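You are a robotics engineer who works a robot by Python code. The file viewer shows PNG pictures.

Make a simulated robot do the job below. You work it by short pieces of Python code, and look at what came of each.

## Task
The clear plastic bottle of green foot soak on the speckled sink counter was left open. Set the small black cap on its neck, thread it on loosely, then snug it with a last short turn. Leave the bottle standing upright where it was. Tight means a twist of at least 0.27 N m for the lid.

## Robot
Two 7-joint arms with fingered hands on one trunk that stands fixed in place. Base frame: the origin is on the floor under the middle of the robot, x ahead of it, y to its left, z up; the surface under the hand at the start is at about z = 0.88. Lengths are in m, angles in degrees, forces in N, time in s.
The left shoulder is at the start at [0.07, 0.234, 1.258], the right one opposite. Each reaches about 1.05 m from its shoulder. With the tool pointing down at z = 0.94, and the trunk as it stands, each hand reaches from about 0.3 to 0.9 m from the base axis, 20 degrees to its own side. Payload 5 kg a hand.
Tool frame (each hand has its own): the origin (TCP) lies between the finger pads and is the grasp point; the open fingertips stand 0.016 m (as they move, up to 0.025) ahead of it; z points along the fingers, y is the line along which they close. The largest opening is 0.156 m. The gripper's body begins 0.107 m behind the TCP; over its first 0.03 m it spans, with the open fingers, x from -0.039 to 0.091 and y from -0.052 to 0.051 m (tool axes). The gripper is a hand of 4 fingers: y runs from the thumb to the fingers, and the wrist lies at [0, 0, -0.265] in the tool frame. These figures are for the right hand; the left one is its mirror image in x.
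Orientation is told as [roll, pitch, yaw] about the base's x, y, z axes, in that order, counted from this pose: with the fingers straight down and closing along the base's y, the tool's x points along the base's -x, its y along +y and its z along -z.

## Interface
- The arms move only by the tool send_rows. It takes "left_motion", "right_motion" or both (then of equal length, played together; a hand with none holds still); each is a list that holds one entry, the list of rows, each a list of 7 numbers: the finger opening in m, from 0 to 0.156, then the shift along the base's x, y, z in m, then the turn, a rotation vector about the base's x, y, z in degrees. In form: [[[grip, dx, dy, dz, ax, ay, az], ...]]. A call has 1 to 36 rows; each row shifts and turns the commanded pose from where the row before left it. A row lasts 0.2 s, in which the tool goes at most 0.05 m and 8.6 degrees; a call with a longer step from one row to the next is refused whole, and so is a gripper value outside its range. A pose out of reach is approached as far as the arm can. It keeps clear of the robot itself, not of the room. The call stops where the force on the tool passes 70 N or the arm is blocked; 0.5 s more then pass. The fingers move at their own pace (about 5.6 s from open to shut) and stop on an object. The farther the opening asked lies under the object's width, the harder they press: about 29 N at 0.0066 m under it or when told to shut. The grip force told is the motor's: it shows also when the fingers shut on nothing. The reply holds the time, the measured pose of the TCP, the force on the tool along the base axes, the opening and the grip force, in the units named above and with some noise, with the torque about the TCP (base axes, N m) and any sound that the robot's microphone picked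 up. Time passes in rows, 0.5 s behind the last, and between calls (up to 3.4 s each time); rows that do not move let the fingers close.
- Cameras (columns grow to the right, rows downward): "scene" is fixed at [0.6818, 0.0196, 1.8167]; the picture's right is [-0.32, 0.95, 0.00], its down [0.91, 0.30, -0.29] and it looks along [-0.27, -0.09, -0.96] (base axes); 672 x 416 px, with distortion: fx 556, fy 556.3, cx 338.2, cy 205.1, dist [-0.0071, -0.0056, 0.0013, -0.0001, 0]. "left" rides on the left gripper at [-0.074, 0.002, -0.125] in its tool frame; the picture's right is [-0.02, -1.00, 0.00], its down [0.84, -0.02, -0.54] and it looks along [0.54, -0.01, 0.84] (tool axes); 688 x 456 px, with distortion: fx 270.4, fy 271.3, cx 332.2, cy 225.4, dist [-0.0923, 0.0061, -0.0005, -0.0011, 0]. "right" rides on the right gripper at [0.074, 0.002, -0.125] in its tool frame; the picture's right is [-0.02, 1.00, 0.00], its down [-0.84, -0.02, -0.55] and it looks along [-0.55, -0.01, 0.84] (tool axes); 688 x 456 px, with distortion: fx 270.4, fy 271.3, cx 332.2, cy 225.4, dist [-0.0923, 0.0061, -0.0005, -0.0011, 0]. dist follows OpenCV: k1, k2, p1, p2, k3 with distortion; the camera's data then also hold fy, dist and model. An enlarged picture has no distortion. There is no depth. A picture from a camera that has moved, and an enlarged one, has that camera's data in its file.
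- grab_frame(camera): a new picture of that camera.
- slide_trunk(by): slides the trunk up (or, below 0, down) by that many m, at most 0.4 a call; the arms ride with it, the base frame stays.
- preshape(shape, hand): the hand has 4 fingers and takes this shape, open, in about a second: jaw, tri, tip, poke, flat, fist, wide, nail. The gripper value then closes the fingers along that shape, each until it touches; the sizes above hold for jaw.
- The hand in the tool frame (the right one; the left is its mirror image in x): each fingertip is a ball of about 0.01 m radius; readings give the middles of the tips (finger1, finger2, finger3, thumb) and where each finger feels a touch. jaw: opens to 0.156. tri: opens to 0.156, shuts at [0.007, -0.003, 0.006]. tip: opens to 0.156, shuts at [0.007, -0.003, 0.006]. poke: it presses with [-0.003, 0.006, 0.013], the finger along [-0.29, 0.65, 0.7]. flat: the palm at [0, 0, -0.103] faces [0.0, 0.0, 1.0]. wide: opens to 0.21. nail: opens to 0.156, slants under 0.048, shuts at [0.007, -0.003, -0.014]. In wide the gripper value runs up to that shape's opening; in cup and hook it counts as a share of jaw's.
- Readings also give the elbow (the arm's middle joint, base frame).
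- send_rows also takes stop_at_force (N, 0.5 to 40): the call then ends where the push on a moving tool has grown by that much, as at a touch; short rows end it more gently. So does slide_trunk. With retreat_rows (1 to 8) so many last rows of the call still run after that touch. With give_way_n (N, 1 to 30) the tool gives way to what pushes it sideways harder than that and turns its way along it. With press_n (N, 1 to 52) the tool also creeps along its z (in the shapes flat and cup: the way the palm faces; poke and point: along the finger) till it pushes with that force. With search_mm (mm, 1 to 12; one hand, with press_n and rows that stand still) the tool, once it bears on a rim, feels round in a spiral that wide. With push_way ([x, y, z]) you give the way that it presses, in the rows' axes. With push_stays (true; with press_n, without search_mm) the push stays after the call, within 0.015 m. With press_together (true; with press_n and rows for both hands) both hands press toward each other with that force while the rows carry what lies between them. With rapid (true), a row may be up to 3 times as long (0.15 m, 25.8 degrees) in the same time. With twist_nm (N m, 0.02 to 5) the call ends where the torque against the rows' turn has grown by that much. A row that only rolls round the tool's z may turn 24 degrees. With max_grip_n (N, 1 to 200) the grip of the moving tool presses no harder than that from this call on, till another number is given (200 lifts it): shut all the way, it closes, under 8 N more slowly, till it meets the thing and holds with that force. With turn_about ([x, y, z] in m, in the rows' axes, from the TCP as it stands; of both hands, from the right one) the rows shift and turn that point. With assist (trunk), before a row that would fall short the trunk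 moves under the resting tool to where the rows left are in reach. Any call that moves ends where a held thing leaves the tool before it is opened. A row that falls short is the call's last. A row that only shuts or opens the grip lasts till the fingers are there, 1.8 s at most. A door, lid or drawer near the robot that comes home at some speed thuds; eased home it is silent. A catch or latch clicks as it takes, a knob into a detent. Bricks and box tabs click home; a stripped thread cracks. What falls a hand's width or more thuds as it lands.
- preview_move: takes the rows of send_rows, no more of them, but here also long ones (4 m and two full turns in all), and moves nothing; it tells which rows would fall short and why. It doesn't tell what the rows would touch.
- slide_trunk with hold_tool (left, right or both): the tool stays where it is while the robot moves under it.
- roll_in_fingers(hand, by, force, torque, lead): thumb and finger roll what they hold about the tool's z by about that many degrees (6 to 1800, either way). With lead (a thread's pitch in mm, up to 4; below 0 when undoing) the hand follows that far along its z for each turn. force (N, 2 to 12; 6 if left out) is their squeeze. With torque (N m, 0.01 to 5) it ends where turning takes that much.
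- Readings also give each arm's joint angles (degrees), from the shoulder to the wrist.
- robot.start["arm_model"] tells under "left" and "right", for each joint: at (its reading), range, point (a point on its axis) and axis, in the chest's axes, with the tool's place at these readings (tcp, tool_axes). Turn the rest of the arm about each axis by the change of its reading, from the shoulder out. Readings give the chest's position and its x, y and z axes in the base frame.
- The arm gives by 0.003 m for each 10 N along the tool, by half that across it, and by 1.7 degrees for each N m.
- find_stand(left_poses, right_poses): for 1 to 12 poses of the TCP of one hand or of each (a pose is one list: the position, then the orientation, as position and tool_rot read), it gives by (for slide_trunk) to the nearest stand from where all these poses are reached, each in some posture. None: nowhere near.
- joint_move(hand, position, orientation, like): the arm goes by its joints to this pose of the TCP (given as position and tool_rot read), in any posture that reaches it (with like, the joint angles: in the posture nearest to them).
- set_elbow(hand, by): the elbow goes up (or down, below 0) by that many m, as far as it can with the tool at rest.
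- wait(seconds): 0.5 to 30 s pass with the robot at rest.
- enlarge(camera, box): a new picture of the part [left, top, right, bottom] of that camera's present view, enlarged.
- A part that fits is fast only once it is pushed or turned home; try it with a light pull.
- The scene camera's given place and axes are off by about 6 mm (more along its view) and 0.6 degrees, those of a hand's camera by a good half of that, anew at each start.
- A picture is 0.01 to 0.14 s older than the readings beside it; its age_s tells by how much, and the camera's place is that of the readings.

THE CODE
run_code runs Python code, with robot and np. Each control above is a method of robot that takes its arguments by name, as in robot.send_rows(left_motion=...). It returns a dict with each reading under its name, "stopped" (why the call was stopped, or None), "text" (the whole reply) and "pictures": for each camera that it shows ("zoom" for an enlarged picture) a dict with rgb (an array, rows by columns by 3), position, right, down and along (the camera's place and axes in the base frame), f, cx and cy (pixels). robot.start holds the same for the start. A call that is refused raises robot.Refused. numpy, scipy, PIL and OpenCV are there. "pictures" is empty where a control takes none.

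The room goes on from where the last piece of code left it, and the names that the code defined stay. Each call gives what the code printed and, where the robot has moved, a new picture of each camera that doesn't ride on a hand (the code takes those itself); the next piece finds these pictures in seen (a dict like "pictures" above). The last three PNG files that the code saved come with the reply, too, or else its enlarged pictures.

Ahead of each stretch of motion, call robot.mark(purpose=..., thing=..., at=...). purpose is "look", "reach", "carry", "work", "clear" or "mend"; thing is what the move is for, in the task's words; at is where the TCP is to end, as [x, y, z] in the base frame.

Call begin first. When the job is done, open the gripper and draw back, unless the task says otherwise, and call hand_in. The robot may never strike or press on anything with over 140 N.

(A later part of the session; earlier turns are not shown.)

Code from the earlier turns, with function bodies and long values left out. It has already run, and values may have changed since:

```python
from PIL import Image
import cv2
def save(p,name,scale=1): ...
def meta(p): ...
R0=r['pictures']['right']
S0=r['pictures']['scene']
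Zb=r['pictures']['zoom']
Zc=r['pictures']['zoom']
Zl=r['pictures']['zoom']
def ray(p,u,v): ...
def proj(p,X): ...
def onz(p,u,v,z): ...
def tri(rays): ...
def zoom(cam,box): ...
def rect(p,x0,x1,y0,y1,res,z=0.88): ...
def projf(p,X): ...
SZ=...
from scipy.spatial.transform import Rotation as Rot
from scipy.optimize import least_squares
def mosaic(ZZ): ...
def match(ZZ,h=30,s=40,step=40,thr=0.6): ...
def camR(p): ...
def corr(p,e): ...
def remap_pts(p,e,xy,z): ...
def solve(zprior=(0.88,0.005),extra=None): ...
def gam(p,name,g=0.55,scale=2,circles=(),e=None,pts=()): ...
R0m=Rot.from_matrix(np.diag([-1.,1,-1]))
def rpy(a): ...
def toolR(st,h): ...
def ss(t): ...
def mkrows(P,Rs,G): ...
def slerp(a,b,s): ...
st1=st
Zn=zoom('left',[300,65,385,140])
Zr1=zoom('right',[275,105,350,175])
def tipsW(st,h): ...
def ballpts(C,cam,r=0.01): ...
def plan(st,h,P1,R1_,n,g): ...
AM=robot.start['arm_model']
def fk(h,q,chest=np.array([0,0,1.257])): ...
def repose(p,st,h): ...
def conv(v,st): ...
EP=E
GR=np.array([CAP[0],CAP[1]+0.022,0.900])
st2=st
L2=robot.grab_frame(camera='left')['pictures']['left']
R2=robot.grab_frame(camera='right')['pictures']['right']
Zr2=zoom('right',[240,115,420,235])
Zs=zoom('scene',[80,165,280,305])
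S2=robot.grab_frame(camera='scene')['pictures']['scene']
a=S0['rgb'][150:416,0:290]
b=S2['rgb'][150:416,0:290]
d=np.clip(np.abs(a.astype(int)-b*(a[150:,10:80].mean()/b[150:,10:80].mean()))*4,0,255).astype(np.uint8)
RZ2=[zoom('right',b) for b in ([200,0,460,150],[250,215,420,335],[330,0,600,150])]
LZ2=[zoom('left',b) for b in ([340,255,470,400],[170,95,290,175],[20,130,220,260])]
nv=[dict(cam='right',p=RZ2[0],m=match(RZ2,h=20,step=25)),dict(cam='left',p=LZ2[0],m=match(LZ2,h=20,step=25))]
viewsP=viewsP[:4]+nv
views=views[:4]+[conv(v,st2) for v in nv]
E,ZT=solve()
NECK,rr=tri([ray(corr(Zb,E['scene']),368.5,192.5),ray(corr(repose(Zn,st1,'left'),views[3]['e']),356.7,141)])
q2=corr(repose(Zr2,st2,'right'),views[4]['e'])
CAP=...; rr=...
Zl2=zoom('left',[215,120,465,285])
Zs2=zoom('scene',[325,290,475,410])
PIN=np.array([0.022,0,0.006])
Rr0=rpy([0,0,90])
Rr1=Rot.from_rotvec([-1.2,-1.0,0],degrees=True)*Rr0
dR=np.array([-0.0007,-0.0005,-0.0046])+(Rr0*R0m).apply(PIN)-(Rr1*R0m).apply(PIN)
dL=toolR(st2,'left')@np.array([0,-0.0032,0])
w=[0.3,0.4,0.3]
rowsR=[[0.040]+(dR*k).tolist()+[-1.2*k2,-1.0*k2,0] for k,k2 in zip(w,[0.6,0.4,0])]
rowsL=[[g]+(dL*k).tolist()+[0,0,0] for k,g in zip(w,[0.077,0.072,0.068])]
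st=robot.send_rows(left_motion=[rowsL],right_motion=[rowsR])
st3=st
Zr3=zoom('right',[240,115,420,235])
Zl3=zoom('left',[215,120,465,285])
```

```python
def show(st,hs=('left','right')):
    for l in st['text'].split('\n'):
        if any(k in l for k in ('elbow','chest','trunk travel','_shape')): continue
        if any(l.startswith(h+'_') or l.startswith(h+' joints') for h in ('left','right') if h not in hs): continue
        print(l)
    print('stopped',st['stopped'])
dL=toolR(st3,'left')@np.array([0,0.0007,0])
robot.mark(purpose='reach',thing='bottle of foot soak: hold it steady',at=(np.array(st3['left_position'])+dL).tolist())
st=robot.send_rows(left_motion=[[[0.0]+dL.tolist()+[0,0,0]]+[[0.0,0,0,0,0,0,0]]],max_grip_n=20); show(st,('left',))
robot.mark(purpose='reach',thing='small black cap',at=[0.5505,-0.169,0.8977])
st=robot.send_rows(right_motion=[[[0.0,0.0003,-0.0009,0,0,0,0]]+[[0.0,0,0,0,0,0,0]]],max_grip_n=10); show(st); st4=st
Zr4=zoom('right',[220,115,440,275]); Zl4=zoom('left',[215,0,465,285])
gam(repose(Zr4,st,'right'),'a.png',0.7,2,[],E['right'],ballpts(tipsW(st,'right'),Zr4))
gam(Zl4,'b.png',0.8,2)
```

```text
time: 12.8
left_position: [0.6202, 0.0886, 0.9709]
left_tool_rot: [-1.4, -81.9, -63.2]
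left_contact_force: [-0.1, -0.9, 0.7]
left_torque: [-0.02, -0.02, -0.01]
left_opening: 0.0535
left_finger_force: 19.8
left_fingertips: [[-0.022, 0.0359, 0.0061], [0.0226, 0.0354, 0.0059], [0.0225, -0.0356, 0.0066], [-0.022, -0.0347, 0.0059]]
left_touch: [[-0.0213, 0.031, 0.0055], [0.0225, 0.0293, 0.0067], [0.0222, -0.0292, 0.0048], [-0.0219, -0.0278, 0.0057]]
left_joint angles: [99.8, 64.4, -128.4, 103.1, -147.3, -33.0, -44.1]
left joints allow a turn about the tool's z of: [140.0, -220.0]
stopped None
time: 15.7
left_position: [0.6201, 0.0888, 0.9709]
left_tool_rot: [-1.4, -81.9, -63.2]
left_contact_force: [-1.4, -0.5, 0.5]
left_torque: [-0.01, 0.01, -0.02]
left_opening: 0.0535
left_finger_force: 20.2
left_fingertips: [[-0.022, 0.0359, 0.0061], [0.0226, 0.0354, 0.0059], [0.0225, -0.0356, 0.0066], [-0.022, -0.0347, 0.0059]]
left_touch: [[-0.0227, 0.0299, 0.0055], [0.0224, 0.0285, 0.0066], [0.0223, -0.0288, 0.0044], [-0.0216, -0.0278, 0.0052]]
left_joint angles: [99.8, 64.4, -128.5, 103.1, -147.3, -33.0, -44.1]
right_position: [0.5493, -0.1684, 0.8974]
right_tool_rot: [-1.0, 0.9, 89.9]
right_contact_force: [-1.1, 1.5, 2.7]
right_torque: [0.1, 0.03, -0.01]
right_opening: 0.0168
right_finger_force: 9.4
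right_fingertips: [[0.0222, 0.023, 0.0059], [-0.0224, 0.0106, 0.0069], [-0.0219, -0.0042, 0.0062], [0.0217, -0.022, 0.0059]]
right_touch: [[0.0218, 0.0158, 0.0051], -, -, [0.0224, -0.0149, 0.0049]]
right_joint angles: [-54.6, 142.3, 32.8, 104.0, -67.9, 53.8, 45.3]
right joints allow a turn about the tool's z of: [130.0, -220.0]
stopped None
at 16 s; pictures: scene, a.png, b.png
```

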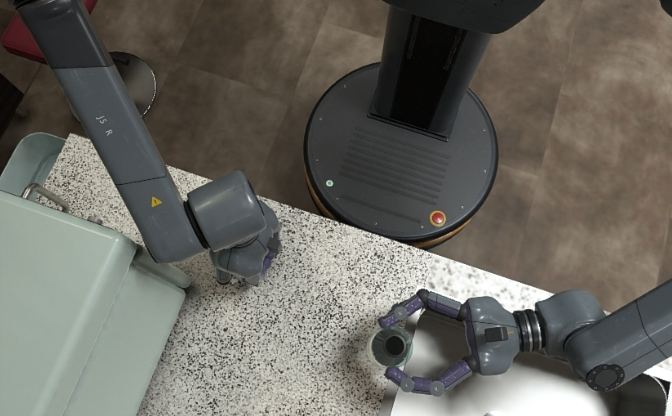

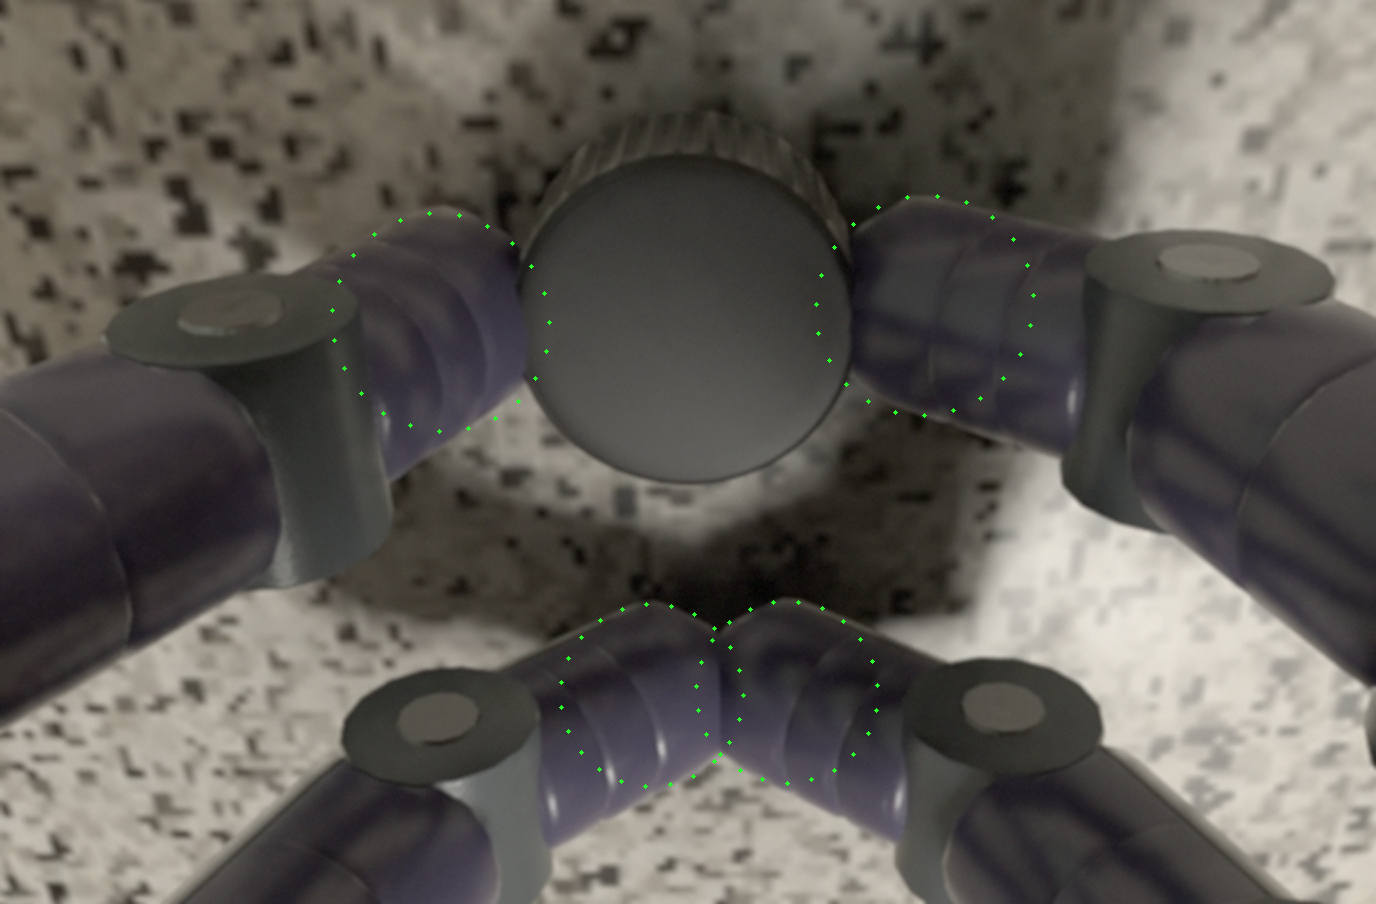

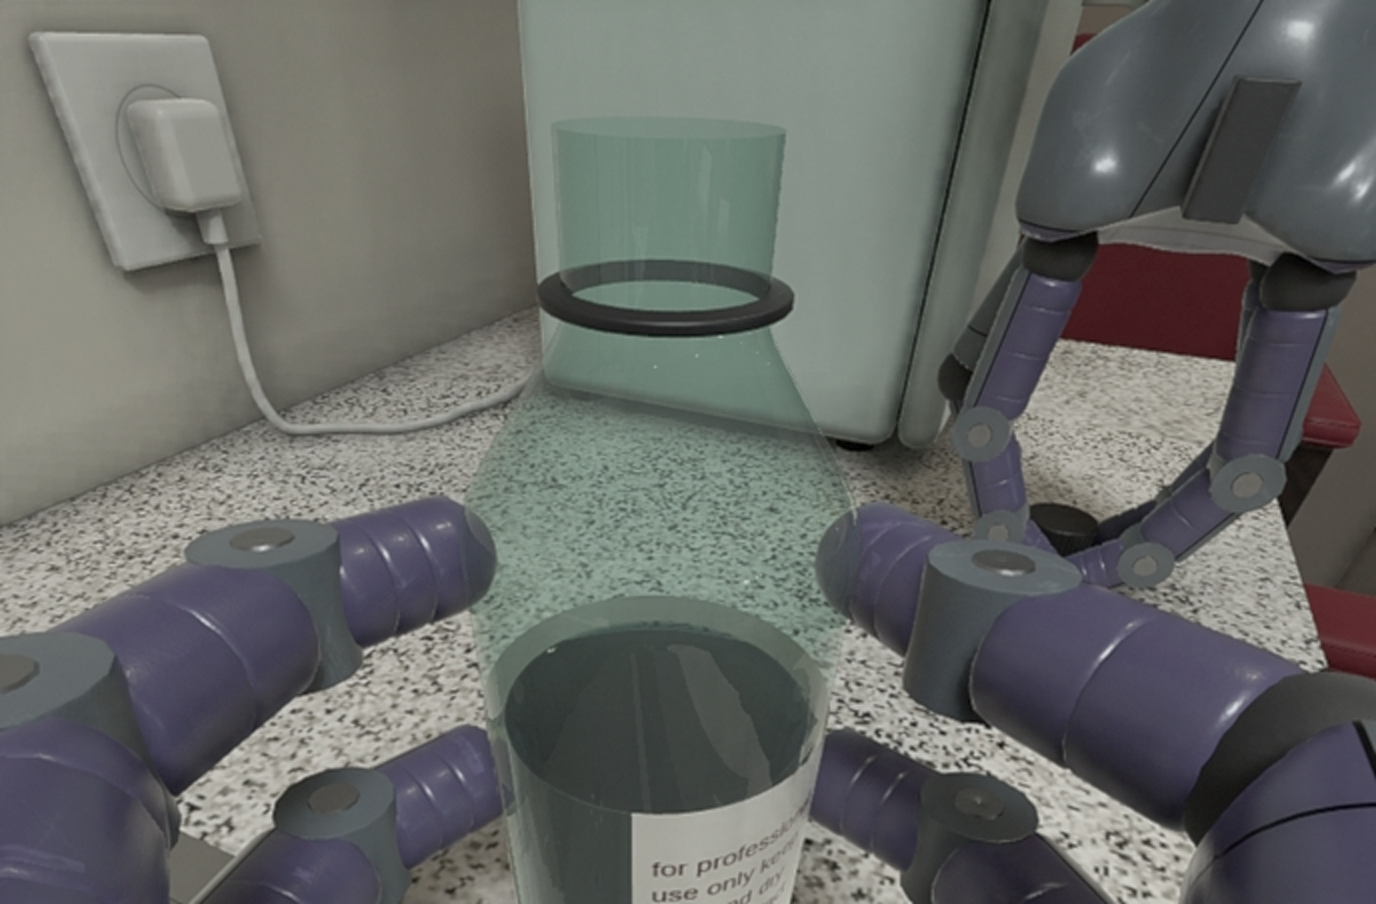

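```python
Zb4=zoom('scene',[348,308,428,388]); Zn4=zoom('left',[275,0,390,110])
gam(Zb4,'a.png',0.55,2,[(*NECK,0.0133)],E['scene'])
gam(repose(Zn4,st4,'left'),'b.png',0.9,2,[(*NECK,0.0133),(*NECK[:2],NECK[2]-0.0167,0.0158)],views[5]['e'])
def bez(C,s):
    from math import comb
    C=np.array(C); k=len(C)-1; s=np.array(s)[:,None]
    return sum(comb(k,i)*(1-s)**(k-i)*s**i*C[i] for i in range(k+1))
p0=np.array(st4['right_position']); capb=np.array([0.5490,-0.1897,0.8802])
HOV=np.array([NECK[0],NECK[1]+0.001,1.0485+0.008])+(p0-capb)
n=18; t=np.linspace(0,1,n+1)
PR=bez([p0,p0+[-0.012,0.022,0.09],[0.56,-0.07,1.16],HOV+[-0.003,-0.012,0.07],HOV],ss(t))
rowsR=mkrows(PR,[Rot.identity()]*(n+1),[0.0]*n)
print(PR, np.linalg.norm(np.diff(PR,axis=0),axis=1).max())
print(robot.preview_move(right_motion=[rowsR])['text'])
```

```text
[[ 0.5493 -0.1684  0.8974]
 [ 0.5489 -0.1676  0.9006]
 [ 0.5479 -0.165   0.9103]
 [ 0.5469 -0.16    0.9264]
 [ 0.5466 -0.1519  0.9486]
 [ 0.5476 -0.1396  0.9762]
 [ 0.5506 -0.1225  1.007 ]
 [ 0.5559 -0.1003  1.0383]
 [ 0.5634 -0.0734  1.0673]
 [ 0.5727 -0.0431  1.091 ]
 [ 0.5831 -0.0111  1.1075]
 [ 0.5936  0.0201  1.1161]
 [ 0.6033  0.0482  1.117 ]
 [ 0.6113  0.0711  1.1119]
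 [ 0.6171  0.0878  1.1029]
 [ 0.6207  0.0984  1.0925]
 [ 0.6225  0.1039  1.0829]
 [ 0.6232  0.1061  1.0762]
 [ 0.6233  0.1066  1.0737]] 0.04019711302764902
right hand would fall short: row 10, 11, 12, 13, 14, 15, 16 (row 10: joint 1, 2 at its end (1 is at the shoulder); short by 0.031 m and 0.0 degrees; another posture of the arm reaches the last pose; with assist the robot looks for a place from which the rows are in reach)
right fingertips at the last pose, as now bent (base frame): [[0.601, 0.085, 1.067], [0.614, 0.129, 1.066], [0.628, 0.129, 1.066], [0.646, 0.085, 1.068]]
at 16 s; pictures: scene, a.png, b.png
```

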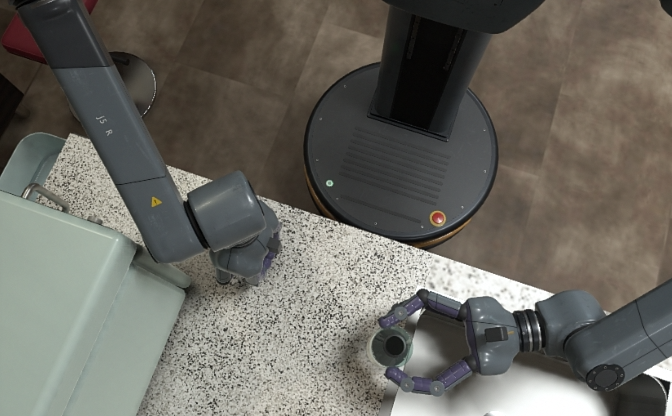

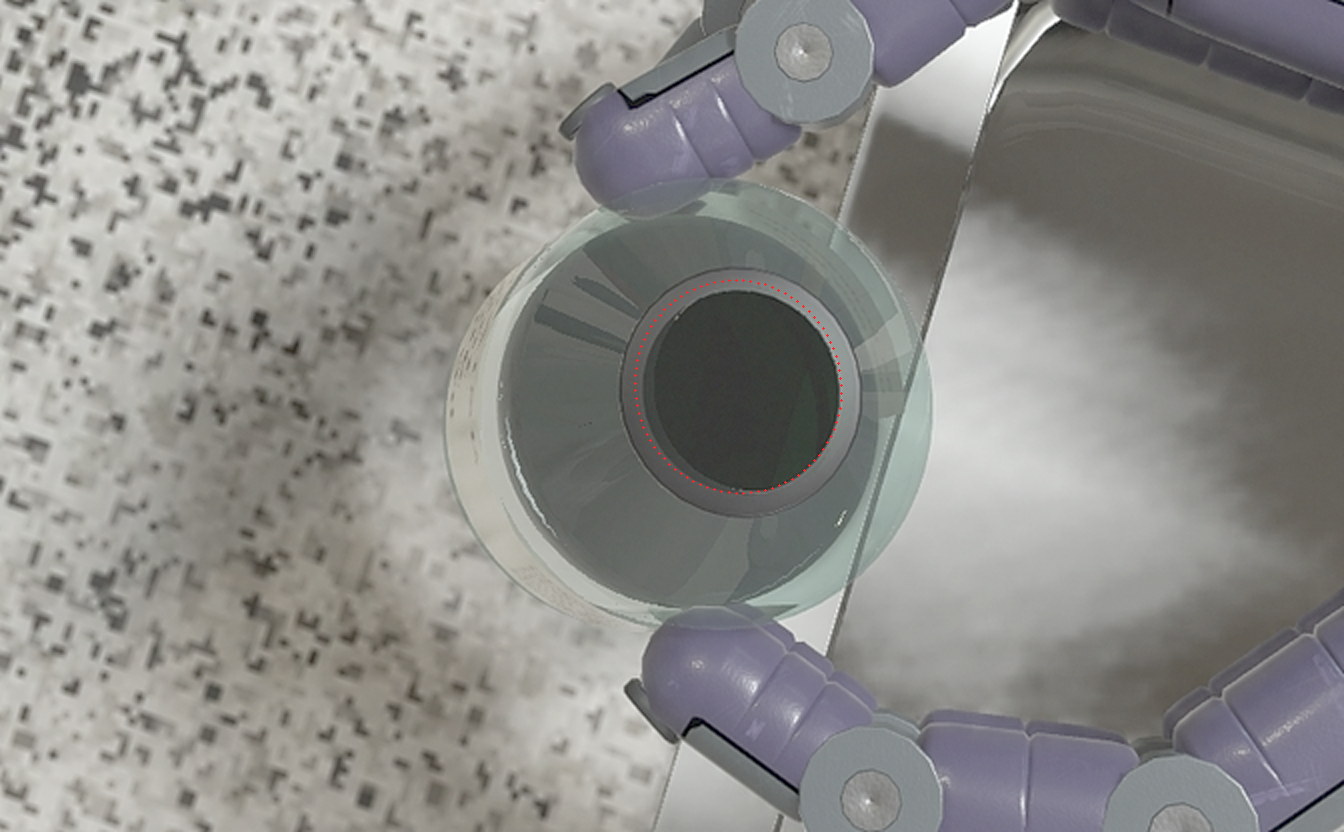

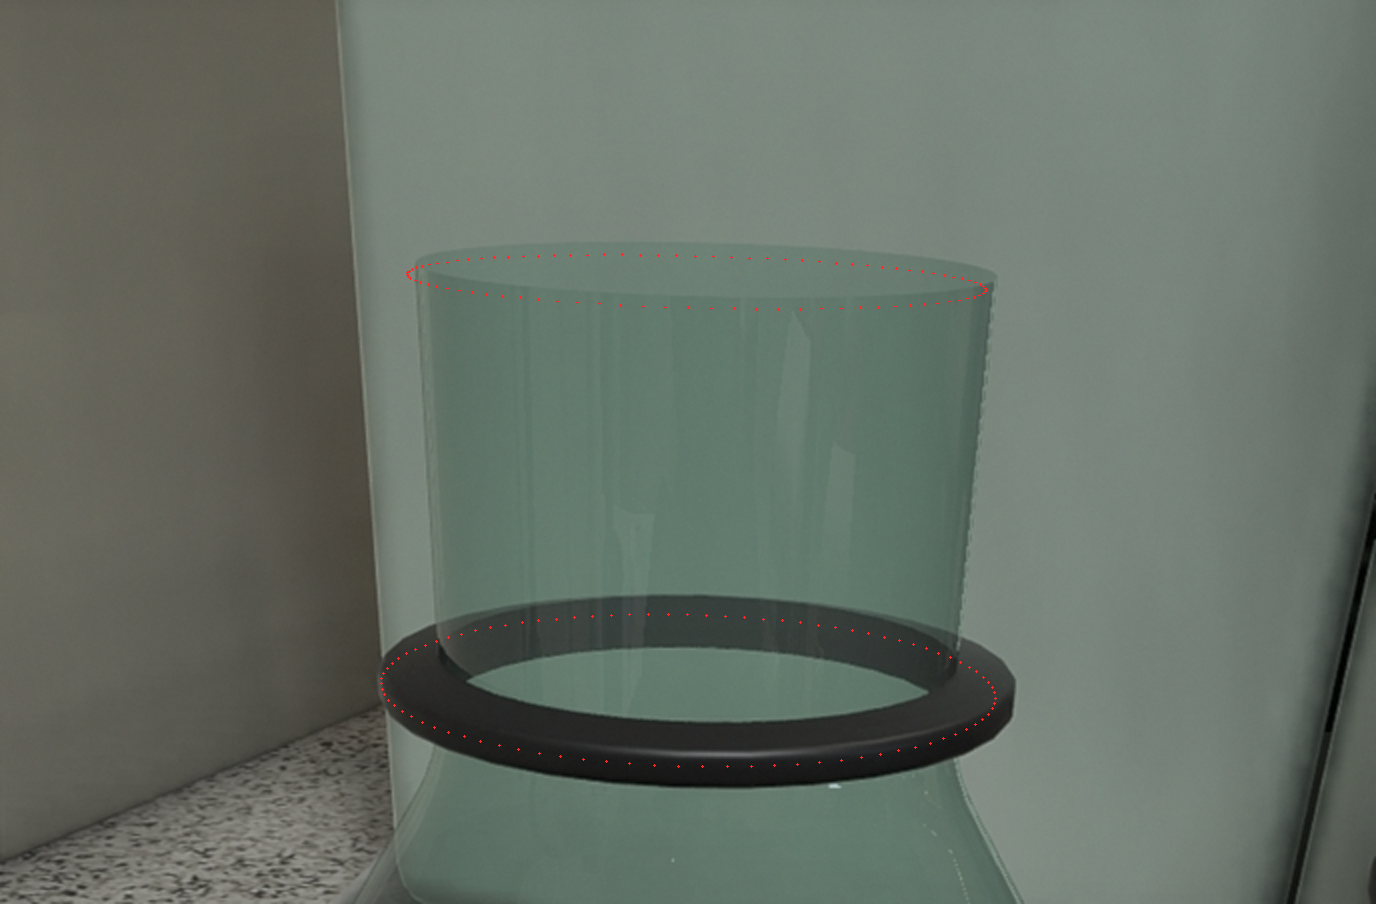

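```python
def ik(h,P,Rm,q0,w=1e-4,margin=2,elbow=None,we=0.05):
    lo,hi=np.array(AM[h]['range']).T; lo=lo+margin; hi=hi-margin
    def f(q):
        p,R,pts=fk(h,q)
        r=np.r_[p-P,0.3*Rot.from_matrix(R@Rm.T).as_rotvec(),w*np.radians(q-q0)]
        if elbow is not None: r=np.r_[r,we*(pts[3][2]-elbow)]
        return r
    s=least_squares(f,np.clip(q0,lo+1e-3,hi-1e-3),bounds=(lo,hi),x_scale=50)
    return s.x,np.linalg.norm(s.fun[:6])
qR=np.array(st4['right_joint angles']); Rm=toolR(st4,'right')
q=qR
for P in PR[::2]:
    q,e=ik('right',P,Rm,q); print(P,np.round(q),round(e,4),fk('right',q)[2][3])
print()
for ez in (1.1,1.2,1.25,1.3,1.35,1.4,1.45):
    q,e=ik('right',HOV,Rm,np.array([90,20,-70,70,-90,80,60.]),elbow=ez); print(ez,np.round(q),round(e,4),fk('right',q)[2][3])
print(robot.find_stand(right_poses=[HOV.tolist()+[0,0,90]])['text'])
```

```text
[ 0.5493 -0.1684  0.8974] [-55. 142.  33. 104. -68.  54.  45.] 0.0 [ 0.3217 -0.4339  1.4021]
[ 0.5479 -0.165   0.9103] [-53. 142.  33. 105. -67.  55.  45.] 0.0 [ 0.3177 -0.4346  1.4078]
[ 0.5466 -0.1519  0.9486] [-50. 143.  35. 106. -65.  58.  46.] 0.0 [ 0.3086 -0.4325  1.4245]
[ 0.5506 -0.1225  1.007 ] [-47. 144.  39. 104. -61.  64.  46.] 0.0 [ 0.3036 -0.4224  1.4422]
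[ 0.5634 -0.0734  1.0673] [-54. 145.  56.  98. -64.  76.  51.] 0.0 [ 0.3261 -0.4131  1.4205]
[ 0.5831 -0.0111  1.1075] [-64. 145.  73.  94. -70.  84.  55.] 0.0293 [ 0.349  -0.4094  1.3825]
[0.6033 0.0482 1.117 ] [-64. 145.  74.  95. -69.  79.  57.] 0.0755 [ 0.3488 -0.4093  1.3831]
[0.6171 0.0878 1.1029] [-64. 145.  72.  96. -69.  73.  57.] 0.1073 [ 0.3491 -0.4095  1.3823]
[0.6225 0.1039 1.0829] [-64. 145.  70.  97. -69.  69.  57.] 0.1211 [ 0.3494 -0.4098  1.3812]
[0.6233 0.1066 1.0737] [-64. 145.  70.  98. -69.  68.  57.] 0.1239 [ 0.3495 -0.4099  1.3808]

1.1 [  76.    4.  -57.   68. -119.  113.   53.] 0.0003 [ 0.4162 -0.2317  1.1889]
1.2 [  78.    5.  -60.   67. -115.  111.   54.] 0.0 [ 0.4181 -0.2369  1.2   ]
1.25 [  87.    9.  -74.   67. -100.  103.   57.] 0.0 [ 0.4221 -0.2545  1.25  ]
1.3 [ 97.  10. -89.  67. -86.  95.  57.] 0.0 [ 0.4191 -0.2614  1.3   ]
1.35 [ 107.    9. -103.   67.  -72.   87.   56.] 0.0 [ 0.4095 -0.2581  1.35  ]
1.4 [ 116.    6. -118.   68.  -57.   79.   52.] 0.0 [ 0.3925 -0.2435  1.4   ]
1.45 [ 127.    0. -134.   70.  -39.   71.   46.] 0.0 [ 0.3647 -0.2124  1.4499]
by: 0.0
at 16 s; pictures: scene
```

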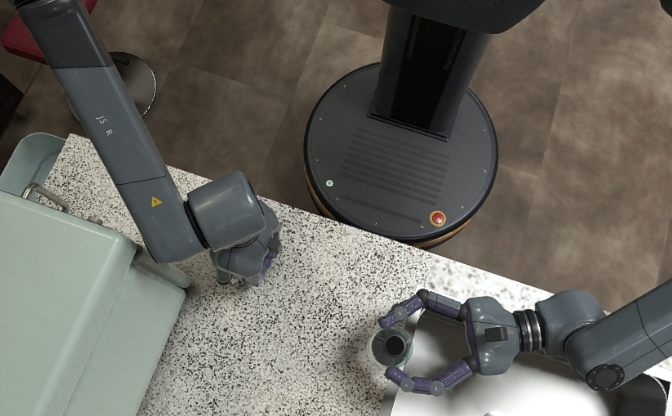

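```python
def boxd(W): return np.linalg.norm(np.c_[np.maximum(0.60-W[:,0],0),np.maximum(W[:,1]+0.248,0),np.maximum(W[:,2]-1.225,0)],axis=1)
def armclear(q):
    p,R,pts=fk('right',q); s=np.linspace(0,1,8)[:,None]
    fore=pts[3]*(1-s)+pts[5]*s; hand=pts[5]*(1-s)+p*s
    return min((boxd(fore)-np.linspace(0.07,0.115,8)).min(),(boxd(hand)-np.array([.115,.08,.08,.1,.1,.09,.09,.05])).min())
def follow(q,Pa,Pb,n=6):
    for k in np.linspace(0,1,n)[1:]: q,e=ik('right',Pa+(Pb-Pa)*k,Rm,q)
    return q,e
def evalj(A,B,ez):
    qa,ea=follow(qR,p0,np.array(A)); qb,eb=ik('right',np.array(B),Rm,np.array([100,40,-90,100,-90,90,50.]),elbow=ez)
    Q=qa+np.linspace(0,1,21)[:,None]*(qb-qa); F=[fk('right',q) for q in Q]; T=np.array([f[0] for f in F])
    A=np.array(A);B=np.array(B); u=np.clip((T-A)@(B-A)/((B-A)@(B-A)),0,1); dev=np.linalg.norm(T-A-u[:,None]*(B-A),axis=1).max()
    L=np.linalg.norm(A-p0)+np.linalg.norm(np.diff(T,axis=0),axis=1).sum()+np.linalg.norm(B-HOV)
    tilt=max(np.degrees(np.arccos(-f[1][2,2])) for f in F)
    print(A,B,ez,'e',round(ea+eb,4),'dev %.3f sink %.3f clear %.3f len %.2f tilt %.0f'%(dev,min(A[2],B[2])-T[:,2].min(),min(armclear(q) for q in Q),L,tilt),np.round(qa),np.round(qb))
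    return qa,qb,T
for A in ([0.45,-0.2,1.02],[0.40,-0.2,1.02],[0.40,-0.25,1.02],[0.37,-0.25,1.02]):
    for B in ([0.45,-0.1,1.08],[0.52,0.0,1.10],[0.60,0.07,1.11]):
        for ez in (1.25,1.35): evalj(A,B,ez)
```

```text
[ 0.45 -0.2   1.02] [ 0.45 -0.1   1.08] 1.25 e 0.0 dev 0.109 sink 0.000 clear 0.038 len 0.75 tilt 17 [-27. 128.  25. 124. -67.  66.  47.] [ 86.  51. -74. 118. -87. 103.  66.]
[ 0.45 -0.2   1.02] [ 0.45 -0.1   1.08] 1.35 e 0.0 dev 0.105 sink 0.000 clear 0.036 len 0.75 tilt 25 [-27. 128.  25. 124. -67.  66.  47.] [ 115.   52. -104.  118.  -75.   89.   64.]
[ 0.45 -0.2   1.02] [0.52 0.   1.1 ] 1.25 e 0.0 dev 0.133 sink 0.000 clear -0.032 len 0.79 tilt 24 [-27. 128.  25. 124. -67.  66.  47.] [ 87.  30. -73.  98. -92. 106.  67.]
[ 0.45 -0.2   1.02] [0.52 0.   1.1 ] 1.35 e 0.0 dev 0.123 sink 0.000 clear -0.028 len 0.76 tilt 33 [-27. 128.  25. 124. -67.  66.  47.] [108.  32. -97.  98. -76.  91.  65.]
[ 0.45 -0.2   1.02] [0.6  0.07 1.11] 1.25 e 0.0 dev 0.182 sink 0.002 clear -0.100 len 0.88 tilt 28 [-27. 128.  25. 124. -67.  66.  47.] [  87.   14.  -70.   75. -100.  108.   59.]
[ 0.45 -0.2   1.02] [0.6  0.07 1.11] 1.35 e 0.0 dev 0.159 sink 0.000 clear -0.095 len 0.81 tilt 38 [-27. 128.  25. 124. -67.  66.  47.] [106.  17. -96.  75. -76.  93.  58.]
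[ 0.4  -0.2   1.02] [ 0.45 -0.1   1.08] 1.25 e 0.0 dev 0.080 sink 0.000 clear 0.053 len 0.72 tilt 16 [-23. 121.  23. 132. -71.  70.  51.] [ 86.  51. -74. 118. -87. 103.  66.]
[ 0.4  -0.2   1.02] [ 0.45 -0.1   1.08] 1.35 e 0.0 dev 0.073 sink 0.000 clear 0.057 len 0.73 tilt 24 [-23. 121.  23. 132. -71.  70.  51.] [ 115.   52. -104.  118.  -75.   89.   64.]
[ 0.4  -0.2   1.02] [0.52 0.   1.1 ] 1.25 e 0.0 dev 0.112 sink 0.000 clear -0.015 len 0.76 tilt 23 [-23. 121.  23. 132. -71.  70.  51.] [ 87.  30. -73.  98. -92. 106.  67.]
[ 0.4  -0.2   1.02] [0.52 0.   1.1 ] 1.35 e 0.0 dev 0.101 sink 0.000 clear -0.005 len 0.73 tilt 31 [-23. 121.  23. 132. -71.  70.  51.] [108.  32. -97.  98. -76.  91.  65.]
[ 0.4  -0.2   1.02] [0.6  0.07 1.11] 1.25 e 0.0 dev 0.169 sink 0.000 clear -0.083 len 0.84 tilt 28 [-23. 121.  23. 132. -71.  70.  51.] [  87.   14.  -70.   75. -100.  108.   59.]
[ 0.4  -0.2   1.02] [0.6  0.07 1.11] 1.35 e 0.0 dev 0.141 sink 0.000 clear -0.067 len 0.78 tilt 37 [-23. 121.  23. 132. -71.  70.  51.] [106.  17. -96.  75. -76.  93.  58.]
[ 0.4  -0.25  1.02] [ 0.45 -0.1   1.08] 1.25 e 0.0 dev 0.029 sink 0.000 clear 0.058 len 0.69 tilt 15 [-12. 110.  12. 132. -77.  77.  45.] [ 86.  51. -74. 118. -87. 103.  66.]
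[ 0.4  -0.25  1.02] [ 0.45 -0.1   1.08] 1.35 e 0.0 dev 0.026 sink 0.000 clear 0.063 len 0.70 tilt 22 [-12. 110.  12. 132. -77.  77.  45.] [ 115.   52. -104.  118.  -75.   89.   64.]
[ 0.4  -0.25  1.02] [0.52 0.   1.1 ] 1.25 e 0.0 dev 0.066 sink 0.000 clear -0.006 len 0.72 tilt 22 [-12. 110.  12. 132. -77.  77.  45.] [ 87.  30. -73.  98. -92. 106.  67.]
[ 0.4  -0.25  1.02] [0.52 0.   1.1 ] 1.35 e 0.0 dev 0.053 sink 0.000 clear 0.003 len 0.70 tilt 29 [-12. 110.  12. 132. -77.  77.  45.] [108.  32. -97.  98. -76.  91.  65.]
[ 0.4  -0.25  1.02] [0.6  0.07 1.11] 1.25 e 0.0 dev 0.119 sink 0.000 clear -0.072 len 0.78 tilt 26 [-12. 110.  12. 132. -77.  77.  45.] [  87.   14.  -70.   75. -100.  108.   59.]
[ 0.4  -0.25  1.02] [0.6  0.07 1.11] 1.35 e 0.0 dev 0.085 sink 0.000 clear -0.062 len 0.74 tilt 34 [-12. 110.  12. 132. -77.  77.  45.] [106.  17. -96.  75. -76.  93.  58.]
[ 0.37 -0.25  1.02] [ 0.45 -0.1   1.08] 1.25 e 0.0 dev 0.030 sink 0.000 clear 0.070 len 0.70 tilt 14 [  1. 111.  -0. 137. -76.  75.  45.] [ 86.  51. -74. 118. -87. 103.  66.]
[ 0.37 -0.25  1.02] [ 0.45 -0.1   1.08] 1.35 e 0.0 dev 0.022 sink 0.000 clear 0.076 len 0.72 tilt 21 [  1. 111.  -0. 137. -76.  75.  45.] [ 115.   52. -104.  118.  -75.   89.   64.]
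[ 0.37 -0.25  1.02] [0.52 0.   1.1 ] 1.25 e 0.0 dev 0.066 sink 0.000 clear 0.011 len 0.73 tilt 20 [  1. 111.  -0. 137. -76.  75.  45.] [ 87.  30. -73.  98. -92. 106.  67.]
[ 0.37 -0.25  1.02] [0.52 0.   1.1 ] 1.35 e 0.0 dev 0.048 sink 0.000 clear 0.019 len 0.72 tilt 27 [  1. 111.  -0. 137. -76.  75.  45.] [108.  32. -97.  98. -76.  91.  65.]
[ 0.37 -0.25  1.02] [0.6  0.07 1.11] 1.25 e 0.0 dev 0.117 sink 0.000 clear -0.056 len 0.79 tilt 24 [  1. 111.  -0. 137. -76.  75.  45.] [  87.   14.  -70.   75. -100.  108.   59.]
[ 0.37 -0.25  1.02] [0.6  0.07 1.11] 1.35 e 0.0 dev 0.079 sink 0.000 clear -0.044 len 0.75 tilt 32 [  1. 111.  -0. 137. -76.  75.  45.] [106.  17. -96.  75. -76.  93.  58.]
at 16 s; pictures: none, as the robot has not moved
```

```python
A=np.array([0.39,-0.23,1.02]); B=np.array([0.425,-0.12,1.085])
qa,qb,T=evalj(A,B,1.31); print(T[::2])
n=11; t=np.linspace(0,1,n+1)
PR=bez([p0,p0+[-0.012,0.006,0.06],[0.46,-0.19,0.995],A],ss(t))
rowsR=mkrows(PR,[Rot.identity()]*(n+1),[0.0]*n)
pv=robot.preview_move(right_motion=[rowsR])['text']; print(pv)
if pv.startswith('every row'):
    robot.mark(purpose='carry',thing='small black cap',at=A.tolist())
    st=robot.send_rows(right_motion=[rowsR]); show(st); st5=st
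    Zr5=zoom('right',[220,115,440,275]); gam(Zr5,'a.png',0.7,2)
```

```text
[ 0.39 -0.23  1.02] [ 0.425 -0.12   1.085] 1.31 e 0.0 dev 0.036 sink 0.000 clear 0.081 len 0.70 tilt 18 [-15. 113.  16. 134. -75.  75.  48.] [105.  58. -92. 123. -79.  95.  65.]
[[ 0.39   -0.23    1.02  ]
 [ 0.3996 -0.2486  1.0312]
 [ 0.4062 -0.2537  1.0389]
 [ 0.4119 -0.2463  1.0446]
 [ 0.417  -0.2286  1.0501]
 [ 0.421  -0.204   1.0565]
 [ 0.423  -0.1765  1.0636]
 [ 0.4229 -0.1505  1.0706]
 [ 0.4217 -0.1301  1.0764]
 [ 0.4216 -0.119   1.0807]
 [ 0.425  -0.12    1.085 ]]
every row is in reach
right fingertips at the last pose, as now bent (base frame): [[0.368, -0.252, 1.013], [0.381, -0.208, 1.012], [0.395, -0.208, 1.013], [0.413, -0.252, 1.014]]
time: 18.2
left_position: [0.6201, 0.0887, 0.9709]
left_tool_rot: [-1.3, -81.8, -63.4]
left_contact_force: [0.1, -0.6, 0.5]
left_torque: [0.03, -0.02, 0.02]
left_opening: 0.0535
left_finger_force: 19.9
left_fingertips: [[-0.022, 0.0359, 0.0061], [0.0226, 0.0354, 0.0059], [0.0225, -0.0356, 0.0066], [-0.022, -0.0347, 0.0059]]
left_touch: [[-0.0222, 0.0299, 0.0053], [0.0227, 0.0293, 0.0067], [0.0218, -0.0295, 0.0049], [-0.0227, -0.0276, 0.0057]]
left_joint angles: [99.8, 64.4, -128.5, 103.1, -147.4, -33.0, -44.1]
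right_position: [0.3906, -0.2281, 1.0186]
right_tool_rot: [-1.4, 0.8, 89.9]
right_contact_force: [-0.7, -0.6, 0.8]
right_torque: [-0.01, -0.02, 0.01]
right_opening: 0.0168
right_finger_force: 10.0
right_fingertips: [[0.0222, 0.023, 0.0059], [-0.0224, 0.0106, 0.0069], [-0.0219, -0.0042, 0.0062], [0.0217, -0.022, 0.0059]]
right_touch: [[0.0212, 0.0163, 0.0046], -, -, [0.0218, -0.0152, 0.0053]]
right_joint angles: [-15.7, 112.4, 16.6, 134.0, -75.9, 74.8, 48.7]
right joints allow a turn about the tool's z of: [140.0, -220.0]
stopped None
at 18 s; pictures: scene, a.png
```

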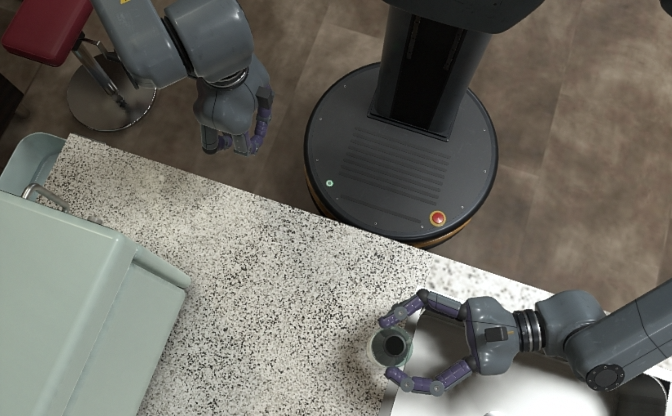

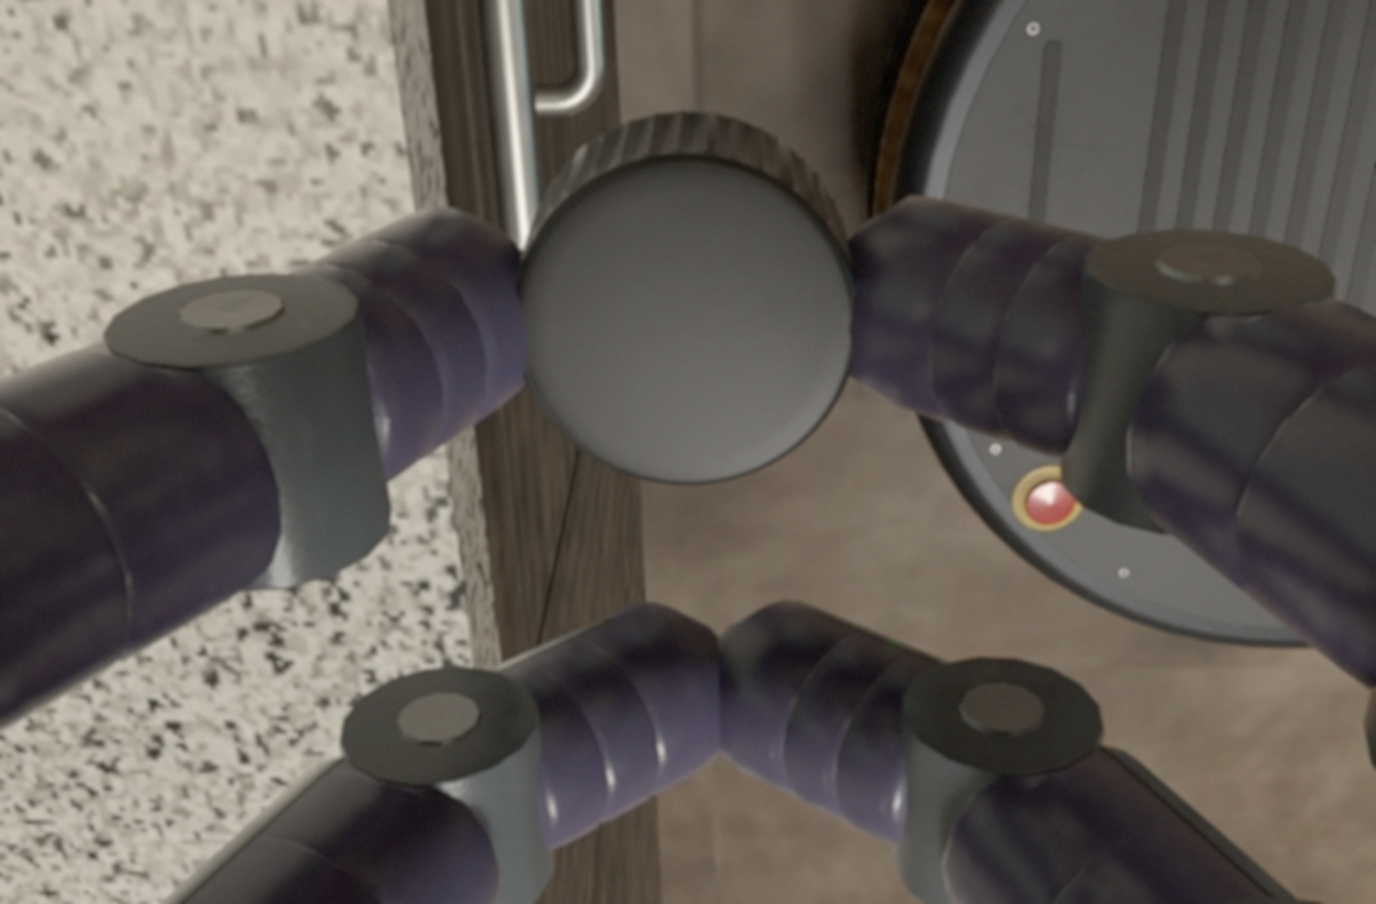

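```python
robot.mark(purpose='carry',thing='small black cap',at=B.tolist())
st=robot.joint_move(hand='right',position=B.tolist(),orientation=[-1.0,0.95,90.0],like=[float(x) for x in qb]); show(st); st6=st
print(st['right_elbow'],st['chest position'])
p1=np.array(st['right_position']); HOV=np.array([0.6233,0.1068,1.0735])
n=14; t=np.linspace(0,1,n+1)
PR=bez([p1,p1+(HOV-p1)*0.4+[0,0,0.03],HOV+[-0.008,-0.009,0.05],HOV],ss(t))
rowsR=mkrows(PR,slerp(rpy(st['right_tool_rot']),rpy([-1.0,0.95,90]),ss(t)),[0.0]*n)
print(PR); print(robot.preview_move(right_motion=[rowsR])['text'])
gam(zoom('right',[220,115,440,275]),'a.png',0.7,1)
```

```text
Traceback (most recent call last):
  File "code24", line 3, in <module>
    st=robot.joint_move(hand='right',position=B.tolist(),orientation=[-1.0,0.95,90.0],like=[float(x) for x in qb]); show(st); st6=st
Refused: it found no way there; nothing moved
at 18 s; pictures: scene
```

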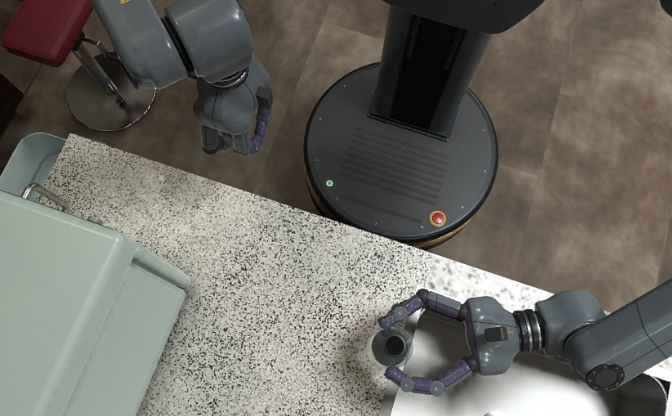

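```python
for B_ in ([0.425,-0.12,1.085],[0.41,-0.16,1.05],[0.39,-0.2,1.03],[0.39,-0.23,1.02]):
    for ez in (1.15,1.2,1.25): evalj(A,B_,ez)
p1=np.array(st5['right_position']); HOV=np.array([0.6233,0.1068,1.0735])
def via(pts,step=0.03):
    P=[p1]
    for q in pts:
        q=np.array(q); k=int(np.ceil(np.linalg.norm(q-P[-1])/step)); a=P[-1]
        P+= [a+(q-a)*(i+1)/k for i in range(k)]
    P=np.array(P); return mkrows(P,[Rot.identity()]*len(P),[0.0]*(len(P)-1))
for w in ([],[[0.39,-0.33,1.0]],[[0.36,-0.35,1.02]],[[0.39,-0.25,0.95]],[[0.40,-0.40,1.05]],[[0.33,-0.25,1.02]],[[0.39,-0.23,1.2]]):
    print(w,robot.preview_move(right_motion=[via(w+[HOV+[0,0,0.03]])])['text'].split('right fingertips')[0][:200])
```

```text
[ 0.39 -0.23  1.02] [ 0.425 -0.12   1.085] 1.15 e 0.0002 dev 0.039 sink 0.000 clear 0.078 len 0.70 tilt 10 [-15. 113.  16. 134. -75.  75.  48.] [ 69.  51. -55. 123. -92. 113.  67.]
[ 0.39 -0.23  1.02] [ 0.425 -0.12   1.085] 1.2 e 0.0 dev 0.039 sink 0.000 clear 0.078 len 0.70 tilt 11 [-15. 113.  16. 134. -75.  75.  48.] [ 72.  52. -58. 123. -91. 111.  67.]
[ 0.39 -0.23  1.02] [ 0.425 -0.12   1.085] 1.25 e 0.0 dev 0.038 sink 0.000 clear 0.079 len 0.70 tilt 14 [-15. 113.  16. 134. -75.  75.  48.] [ 86.  56. -72. 123. -86. 104.  67.]
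[ 0.39 -0.23  1.02] [ 0.41 -0.16  1.05] 1.15 e 0.0 dev 0.037 sink 0.000 clear 0.090 len 0.70 tilt 5 [-15. 113.  16. 134. -75.  75.  48.] [ 55.  58. -44. 128. -97. 113.  62.]
[ 0.39 -0.23  1.02] [ 0.41 -0.16  1.05] 1.2 e 0.0 dev 0.036 sink 0.000 clear 0.091 len 0.70 tilt 7 [-15. 113.  16. 134. -75.  75.  48.] [ 67.  63. -57. 128. -92. 106.  62.]
[ 0.39 -0.23  1.02] [ 0.41 -0.16  1.05] 1.25 e 0.0 dev 0.035 sink 0.000 clear 0.093 len 0.69 tilt 10 [-15. 113.  16. 134. -75.  75.  48.] [ 85.  66. -76. 128. -87.  99.  62.]
[ 0.39 -0.23  1.02] [ 0.39 -0.2   1.03] 1.15 e 0.0 dev 0.036 sink 0.000 clear 0.107 len 0.70 tilt 2 [-15. 113.  16. 134. -75.  75.  48.] [ 40.  65. -31. 133. -98. 111.  56.]
[ 0.39 -0.23  1.02] [ 0.39 -0.2   1.03] 1.2 e 0.0 dev 0.037 sink 0.000 clear 0.107 len 0.70 tilt 3 [-15. 113.  16. 134. -75.  75.  48.] [ 55.  72. -48. 133. -93. 103.  57.]
[ 0.39 -0.23  1.02] [ 0.39 -0.2   1.03] 1.25 e 0.0 dev 0.039 sink 0.000 clear 0.108 len 0.71 tilt 6 [-15. 113.  16. 134. -75.  75.  48.] [ 83.  76. -76. 133. -88.  96.  57.]
code22:13: RuntimeWarning: invalid value encountered in divide
  A=np.array(A);B=np.array(B); u=np.clip((T-A)@(B-A)/((B-A)@(B-A)),0,1); dev=np.linalg.norm(T-A-u[:,None]*(B-A),axis=1).max()
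[ 0.39 -0.23  1.02] [ 0.39 -0.23  1.02] 1.15 e 0.0 dev nan sink 0.003 clear 0.108 len 0.70 tilt 2 [-15. 113.  16. 134. -75.  75.  48.] [ 27.  69. -19. 134. -99. 109.  50.]
[ 0.39 -0.23  1.02] [ 0.39 -0.23  1.02] 1.2 e 0.0 dev nan sink 0.002 clear 0.108 len 0.71 tilt 2 [-15. 113.  16. 134. -75.  75.  48.] [ 41.  77. -34. 134. -94. 102.  51.]
[ 0.39 -0.23  1.02] [ 0.39 -0.23  1.02] 1.25 e 0.0 dev nan sink 0.001 clear 0.108 len 0.72 tilt 4 [-15. 113.  16. 134. -75.  75.  48.] [ 78.  82. -74. 134. -89.  95.  51.]
[] right hand would fall short: row 9, 10, 11, 12, 13, 14 (row 9: joint 1, 2 at its end (1 is at the shoulder); short by 0.006 m and 0.0 degrees; another posture of the arm reaches the last pose; with as
[[0.39, -0.33, 1.0]] right hand would fall short: row 17, 18, 19, 20, 21 (row 17: joint 1, 2 at its end (1 is at the shoulder); short by 0.032 m and 0.0 degrees; another posture of the arm reaches the last pose; with assi
[[0.36, -0.35, 1.02]] right hand would fall short: row 19, 20, 21, 22, 23 (row 19: joint 1, 2 at its end (1 is at the shoulder); short by 0.031 m and 0.0 degrees; another posture of the arm reaches the last pose; with assi
[[0.39, -0.25, 0.95]] right hand would fall short: row 14, 15, 16, 17, 18, 19 (row 14: joint 1, 2 at its end (1 is at the shoulder); short by 0.021 m and 0.0 degrees; another posture of the arm reaches the last pose; with 
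[[0.4, -0.4, 1.05]] right hand would fall short: row 21, 22, 23, 24, 25 (row 21: joint 1, 2 at its end (1 is at the shoulder); short by 0.032 m and 0.0 degrees; another posture of the arm reaches the last pose; with assi
[[0.33, -0.25, 1.02]] every row is in reach

[[0.39, -0.23, 1.2]] right hand would fall short: row 17, 18, 19, 20, 21, 22 (row 17: joint 1, 2 at its end (1 is at the shoulder); short by 0.015 m and 0.0 degrees; another posture of the arm reaches the last pose; with
at 18 s; pictures: scene
```

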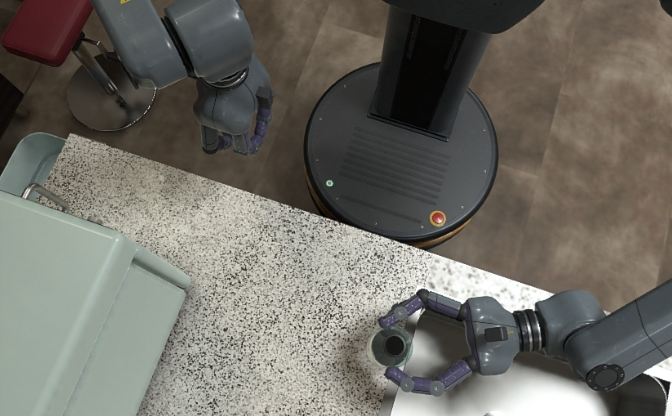

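```python
st6=None
for B_,ez in (([0.41,-0.16,1.05],1.21),([0.39,-0.2,1.03],1.2)):
    qb,_=ik('right',np.array(B_),Rm,np.array([60,65,-50,128,-90,100,60.]),elbow=ez)
    robot.mark(purpose='carry',thing='small black cap',at=B_)
    try:
        st6=robot.joint_move(hand='right',position=B_,orientation=[-1.0,0.95,90.0],like=[float(x) for x in qb]); break
    except robot.Refused as e: print(B_,e)
if st6:
    st=st6; show(st); print(st['right_elbow'],st['chest position'])
    p1=np.array(st['right_position'])
    n=15; t=np.linspace(0,1,n+1)
    PR=bez([p1,p1+(HOV-p1)*0.4+[0,0,0.04],HOV+[-0.008,-0.009,0.055],HOV],ss(t))
    rowsR=mkrows(PR,slerp(rpy(st['right_tool_rot']),rpy([-1.0,0.95,90]),ss(t)),[0.0]*n)
    print(PR); print(robot.preview_move(right_motion=[rowsR])['text'])
    gam(zoom('right',[220,115,440,275]),'a.png',0.7,1)
print(st5['right_elbow'])
```

```text
[0.41, -0.16, 1.05] it found no way there; nothing moved
[0.39, -0.2, 1.03] it found no way there; nothing moved
[0.1399, -0.5533, 1.3892]
at 18 s; pictures: scene
```

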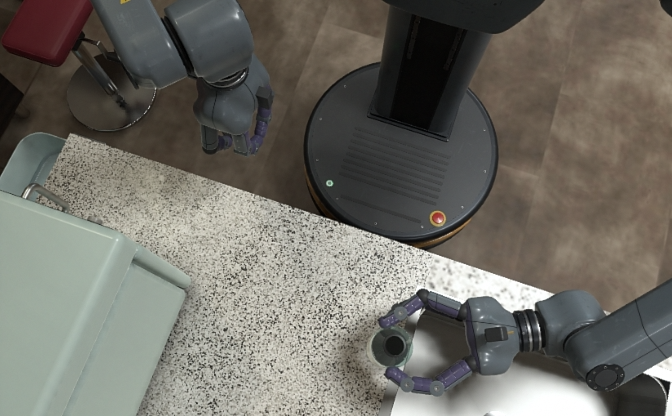

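```python
def jac(h,q):
    p,R,_=fk(h,q); J=np.zeros((6,7))
    for i in range(7):
        d=np.zeros(7); d[i]=0.01; p2,R2,_=fk(h,q+d); J[:3,i]=(p2-p)/0.01; J[3:,i]=Rot.from_matrix(R2@R.T).as_rotvec()/0.01
    return p,R,J
def simul(q,PP):
    q=np.array(q,float); out=[]
    for a,b in zip(PP[:-1],PP[1:]):
        for k in (0.25,0.5,0.75,1):
            p,R,J=jac('right',q); e=np.r_[a+(b-a)*k-p,Rot.from_matrix(Rm@R.T).as_rotvec()]
            q=q+np.linalg.pinv(J)@e
        out.append(q.copy())
    return np.array(out)
q5=np.array(st5['right_joint angles']); p1=np.array(st5['right_position'])
for w in ([0.33,-0.25,1.02],[0.34,-0.23,1.02],[0.34,-0.27,1.04],[0.35,-0.28,1.02],[0.34,-0.30,1.02],[0.33,-0.30,1.05],[0.33,-0.28,0.98],[0.32,-0.33,1.02],[0.33,-0.25,1.08],[0.32,-0.28,1.1]):
    rows=via([w,HOV+[0,0,0.03]]); PP=p1+np.r_[np.zeros((1,3)),np.cumsum(np.array(rows)[:,1:4],0)]
    Q=simul(q5,PP); k=np.argmin(np.linalg.norm(PP[1:]-w,axis=1))
    print(w,np.round(Q[k]),np.round(Q[-1]),robot.preview_move(right_motion=[rows])['text'].split('right fingertips')[0][:50].strip())
for w in ([0.37,-0.25,1.03],[0.37,-0.26,1.03],[0.38,-0.27,1.03],[0.36,-0.24,1.03],[0.35,-0.23,1.03]):
    q,e=ik('right',np.array(w),Rm,np.array([85,80,-80,134,-89,95,51.]),elbow=1.257); print(w,np.round(q,1))
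```

```text
[0.33, -0.25, 1.02] [ 21. 108. -18. 144. -78.  79.  47.] [-55. 177.  52.  68. -44.  77.  48.] every row is in reach
[0.34, -0.23, 1.02] [ -1. 100.   5. 142. -82.  84.  52.] [-54. 177.  51.  68. -43.  76.  47.] right hand would fall short: row 12, 13, 14, 15, 1
[0.34, -0.27, 1.04] [ 29. 110. -23. 141. -75.  80.  41.] [-57. 176.  56.  68. -48.  78.  49.] right hand would fall short: row 14, 15, 16, 17, 1
[0.35, -0.28, 1.02] [ 30. 107. -29. 140. -80.  81.  41.] [  77.    2.  -52.   67. -121.  117.   52.] right hand would fall short: row 15, 16, 17, 18, 1
[0.34, -0.3, 1.02] [ 31. 118. -32. 141. -74.  73.  34.] [-54. 178.  51.  69. -43.  76.  47.] right hand would fall short: row 15, 16, 17, 18, 1
[0.33, -0.3, 1.05] [ 32. 127. -29. 142. -65.  70.  29.] [-49. 181.  43.  70. -34.  73.  43.] every row is in reach
[0.33, -0.28, 0.98] [ 24. 113. -31. 143. -82.  70.  41.] [  75.    1.  -49.   67. -125.  118.   51.] every row is in reach
[0.32, -0.33, 1.02] [ 40. 126. -43. 143. -72.  70.  26.] [  70.   -3.  -41.   68. -136.  123.   47.] right hand would fall short: row 19, 20, 21, 22, 2
[0.33, -0.25, 1.08] [  6.  79.  12. 141. -85. 110.  51.] [-50. 180.  45.  69. -36.  73.  44.] right hand would fall short: row 14, 15, 16, 17, 1
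[0.32, -0.28, 1.1] [  7.  61.  19. 141. -91. 128.  47.] [  76.    2.  -52.   67. -122.  117.   52.] right hand would fall short: row 16, 17, 18, 19, 2
[0.37, -0.25, 1.03] [ 69.9  88.3 -63.3 136.7 -87.   95.   48.4]
[0.37, -0.26, 1.03] [ 130.1   90.4 -123.5  136.6  -86.8   94.6   46.4]
[0.38, -0.27, 1.03] [ 125.3   90.7 -118.9  134.8  -87.1   94.8   44.3]
[0.36, -0.24, 1.03] [ 74.1  87.8 -67.3 138.3 -86.7  95.   50.6]
[0.35, -0.23, 1.03] [ 77.4  87.1 -70.5 139.9 -86.5  95.   52.9]
at 18 s; pictures: scene
```

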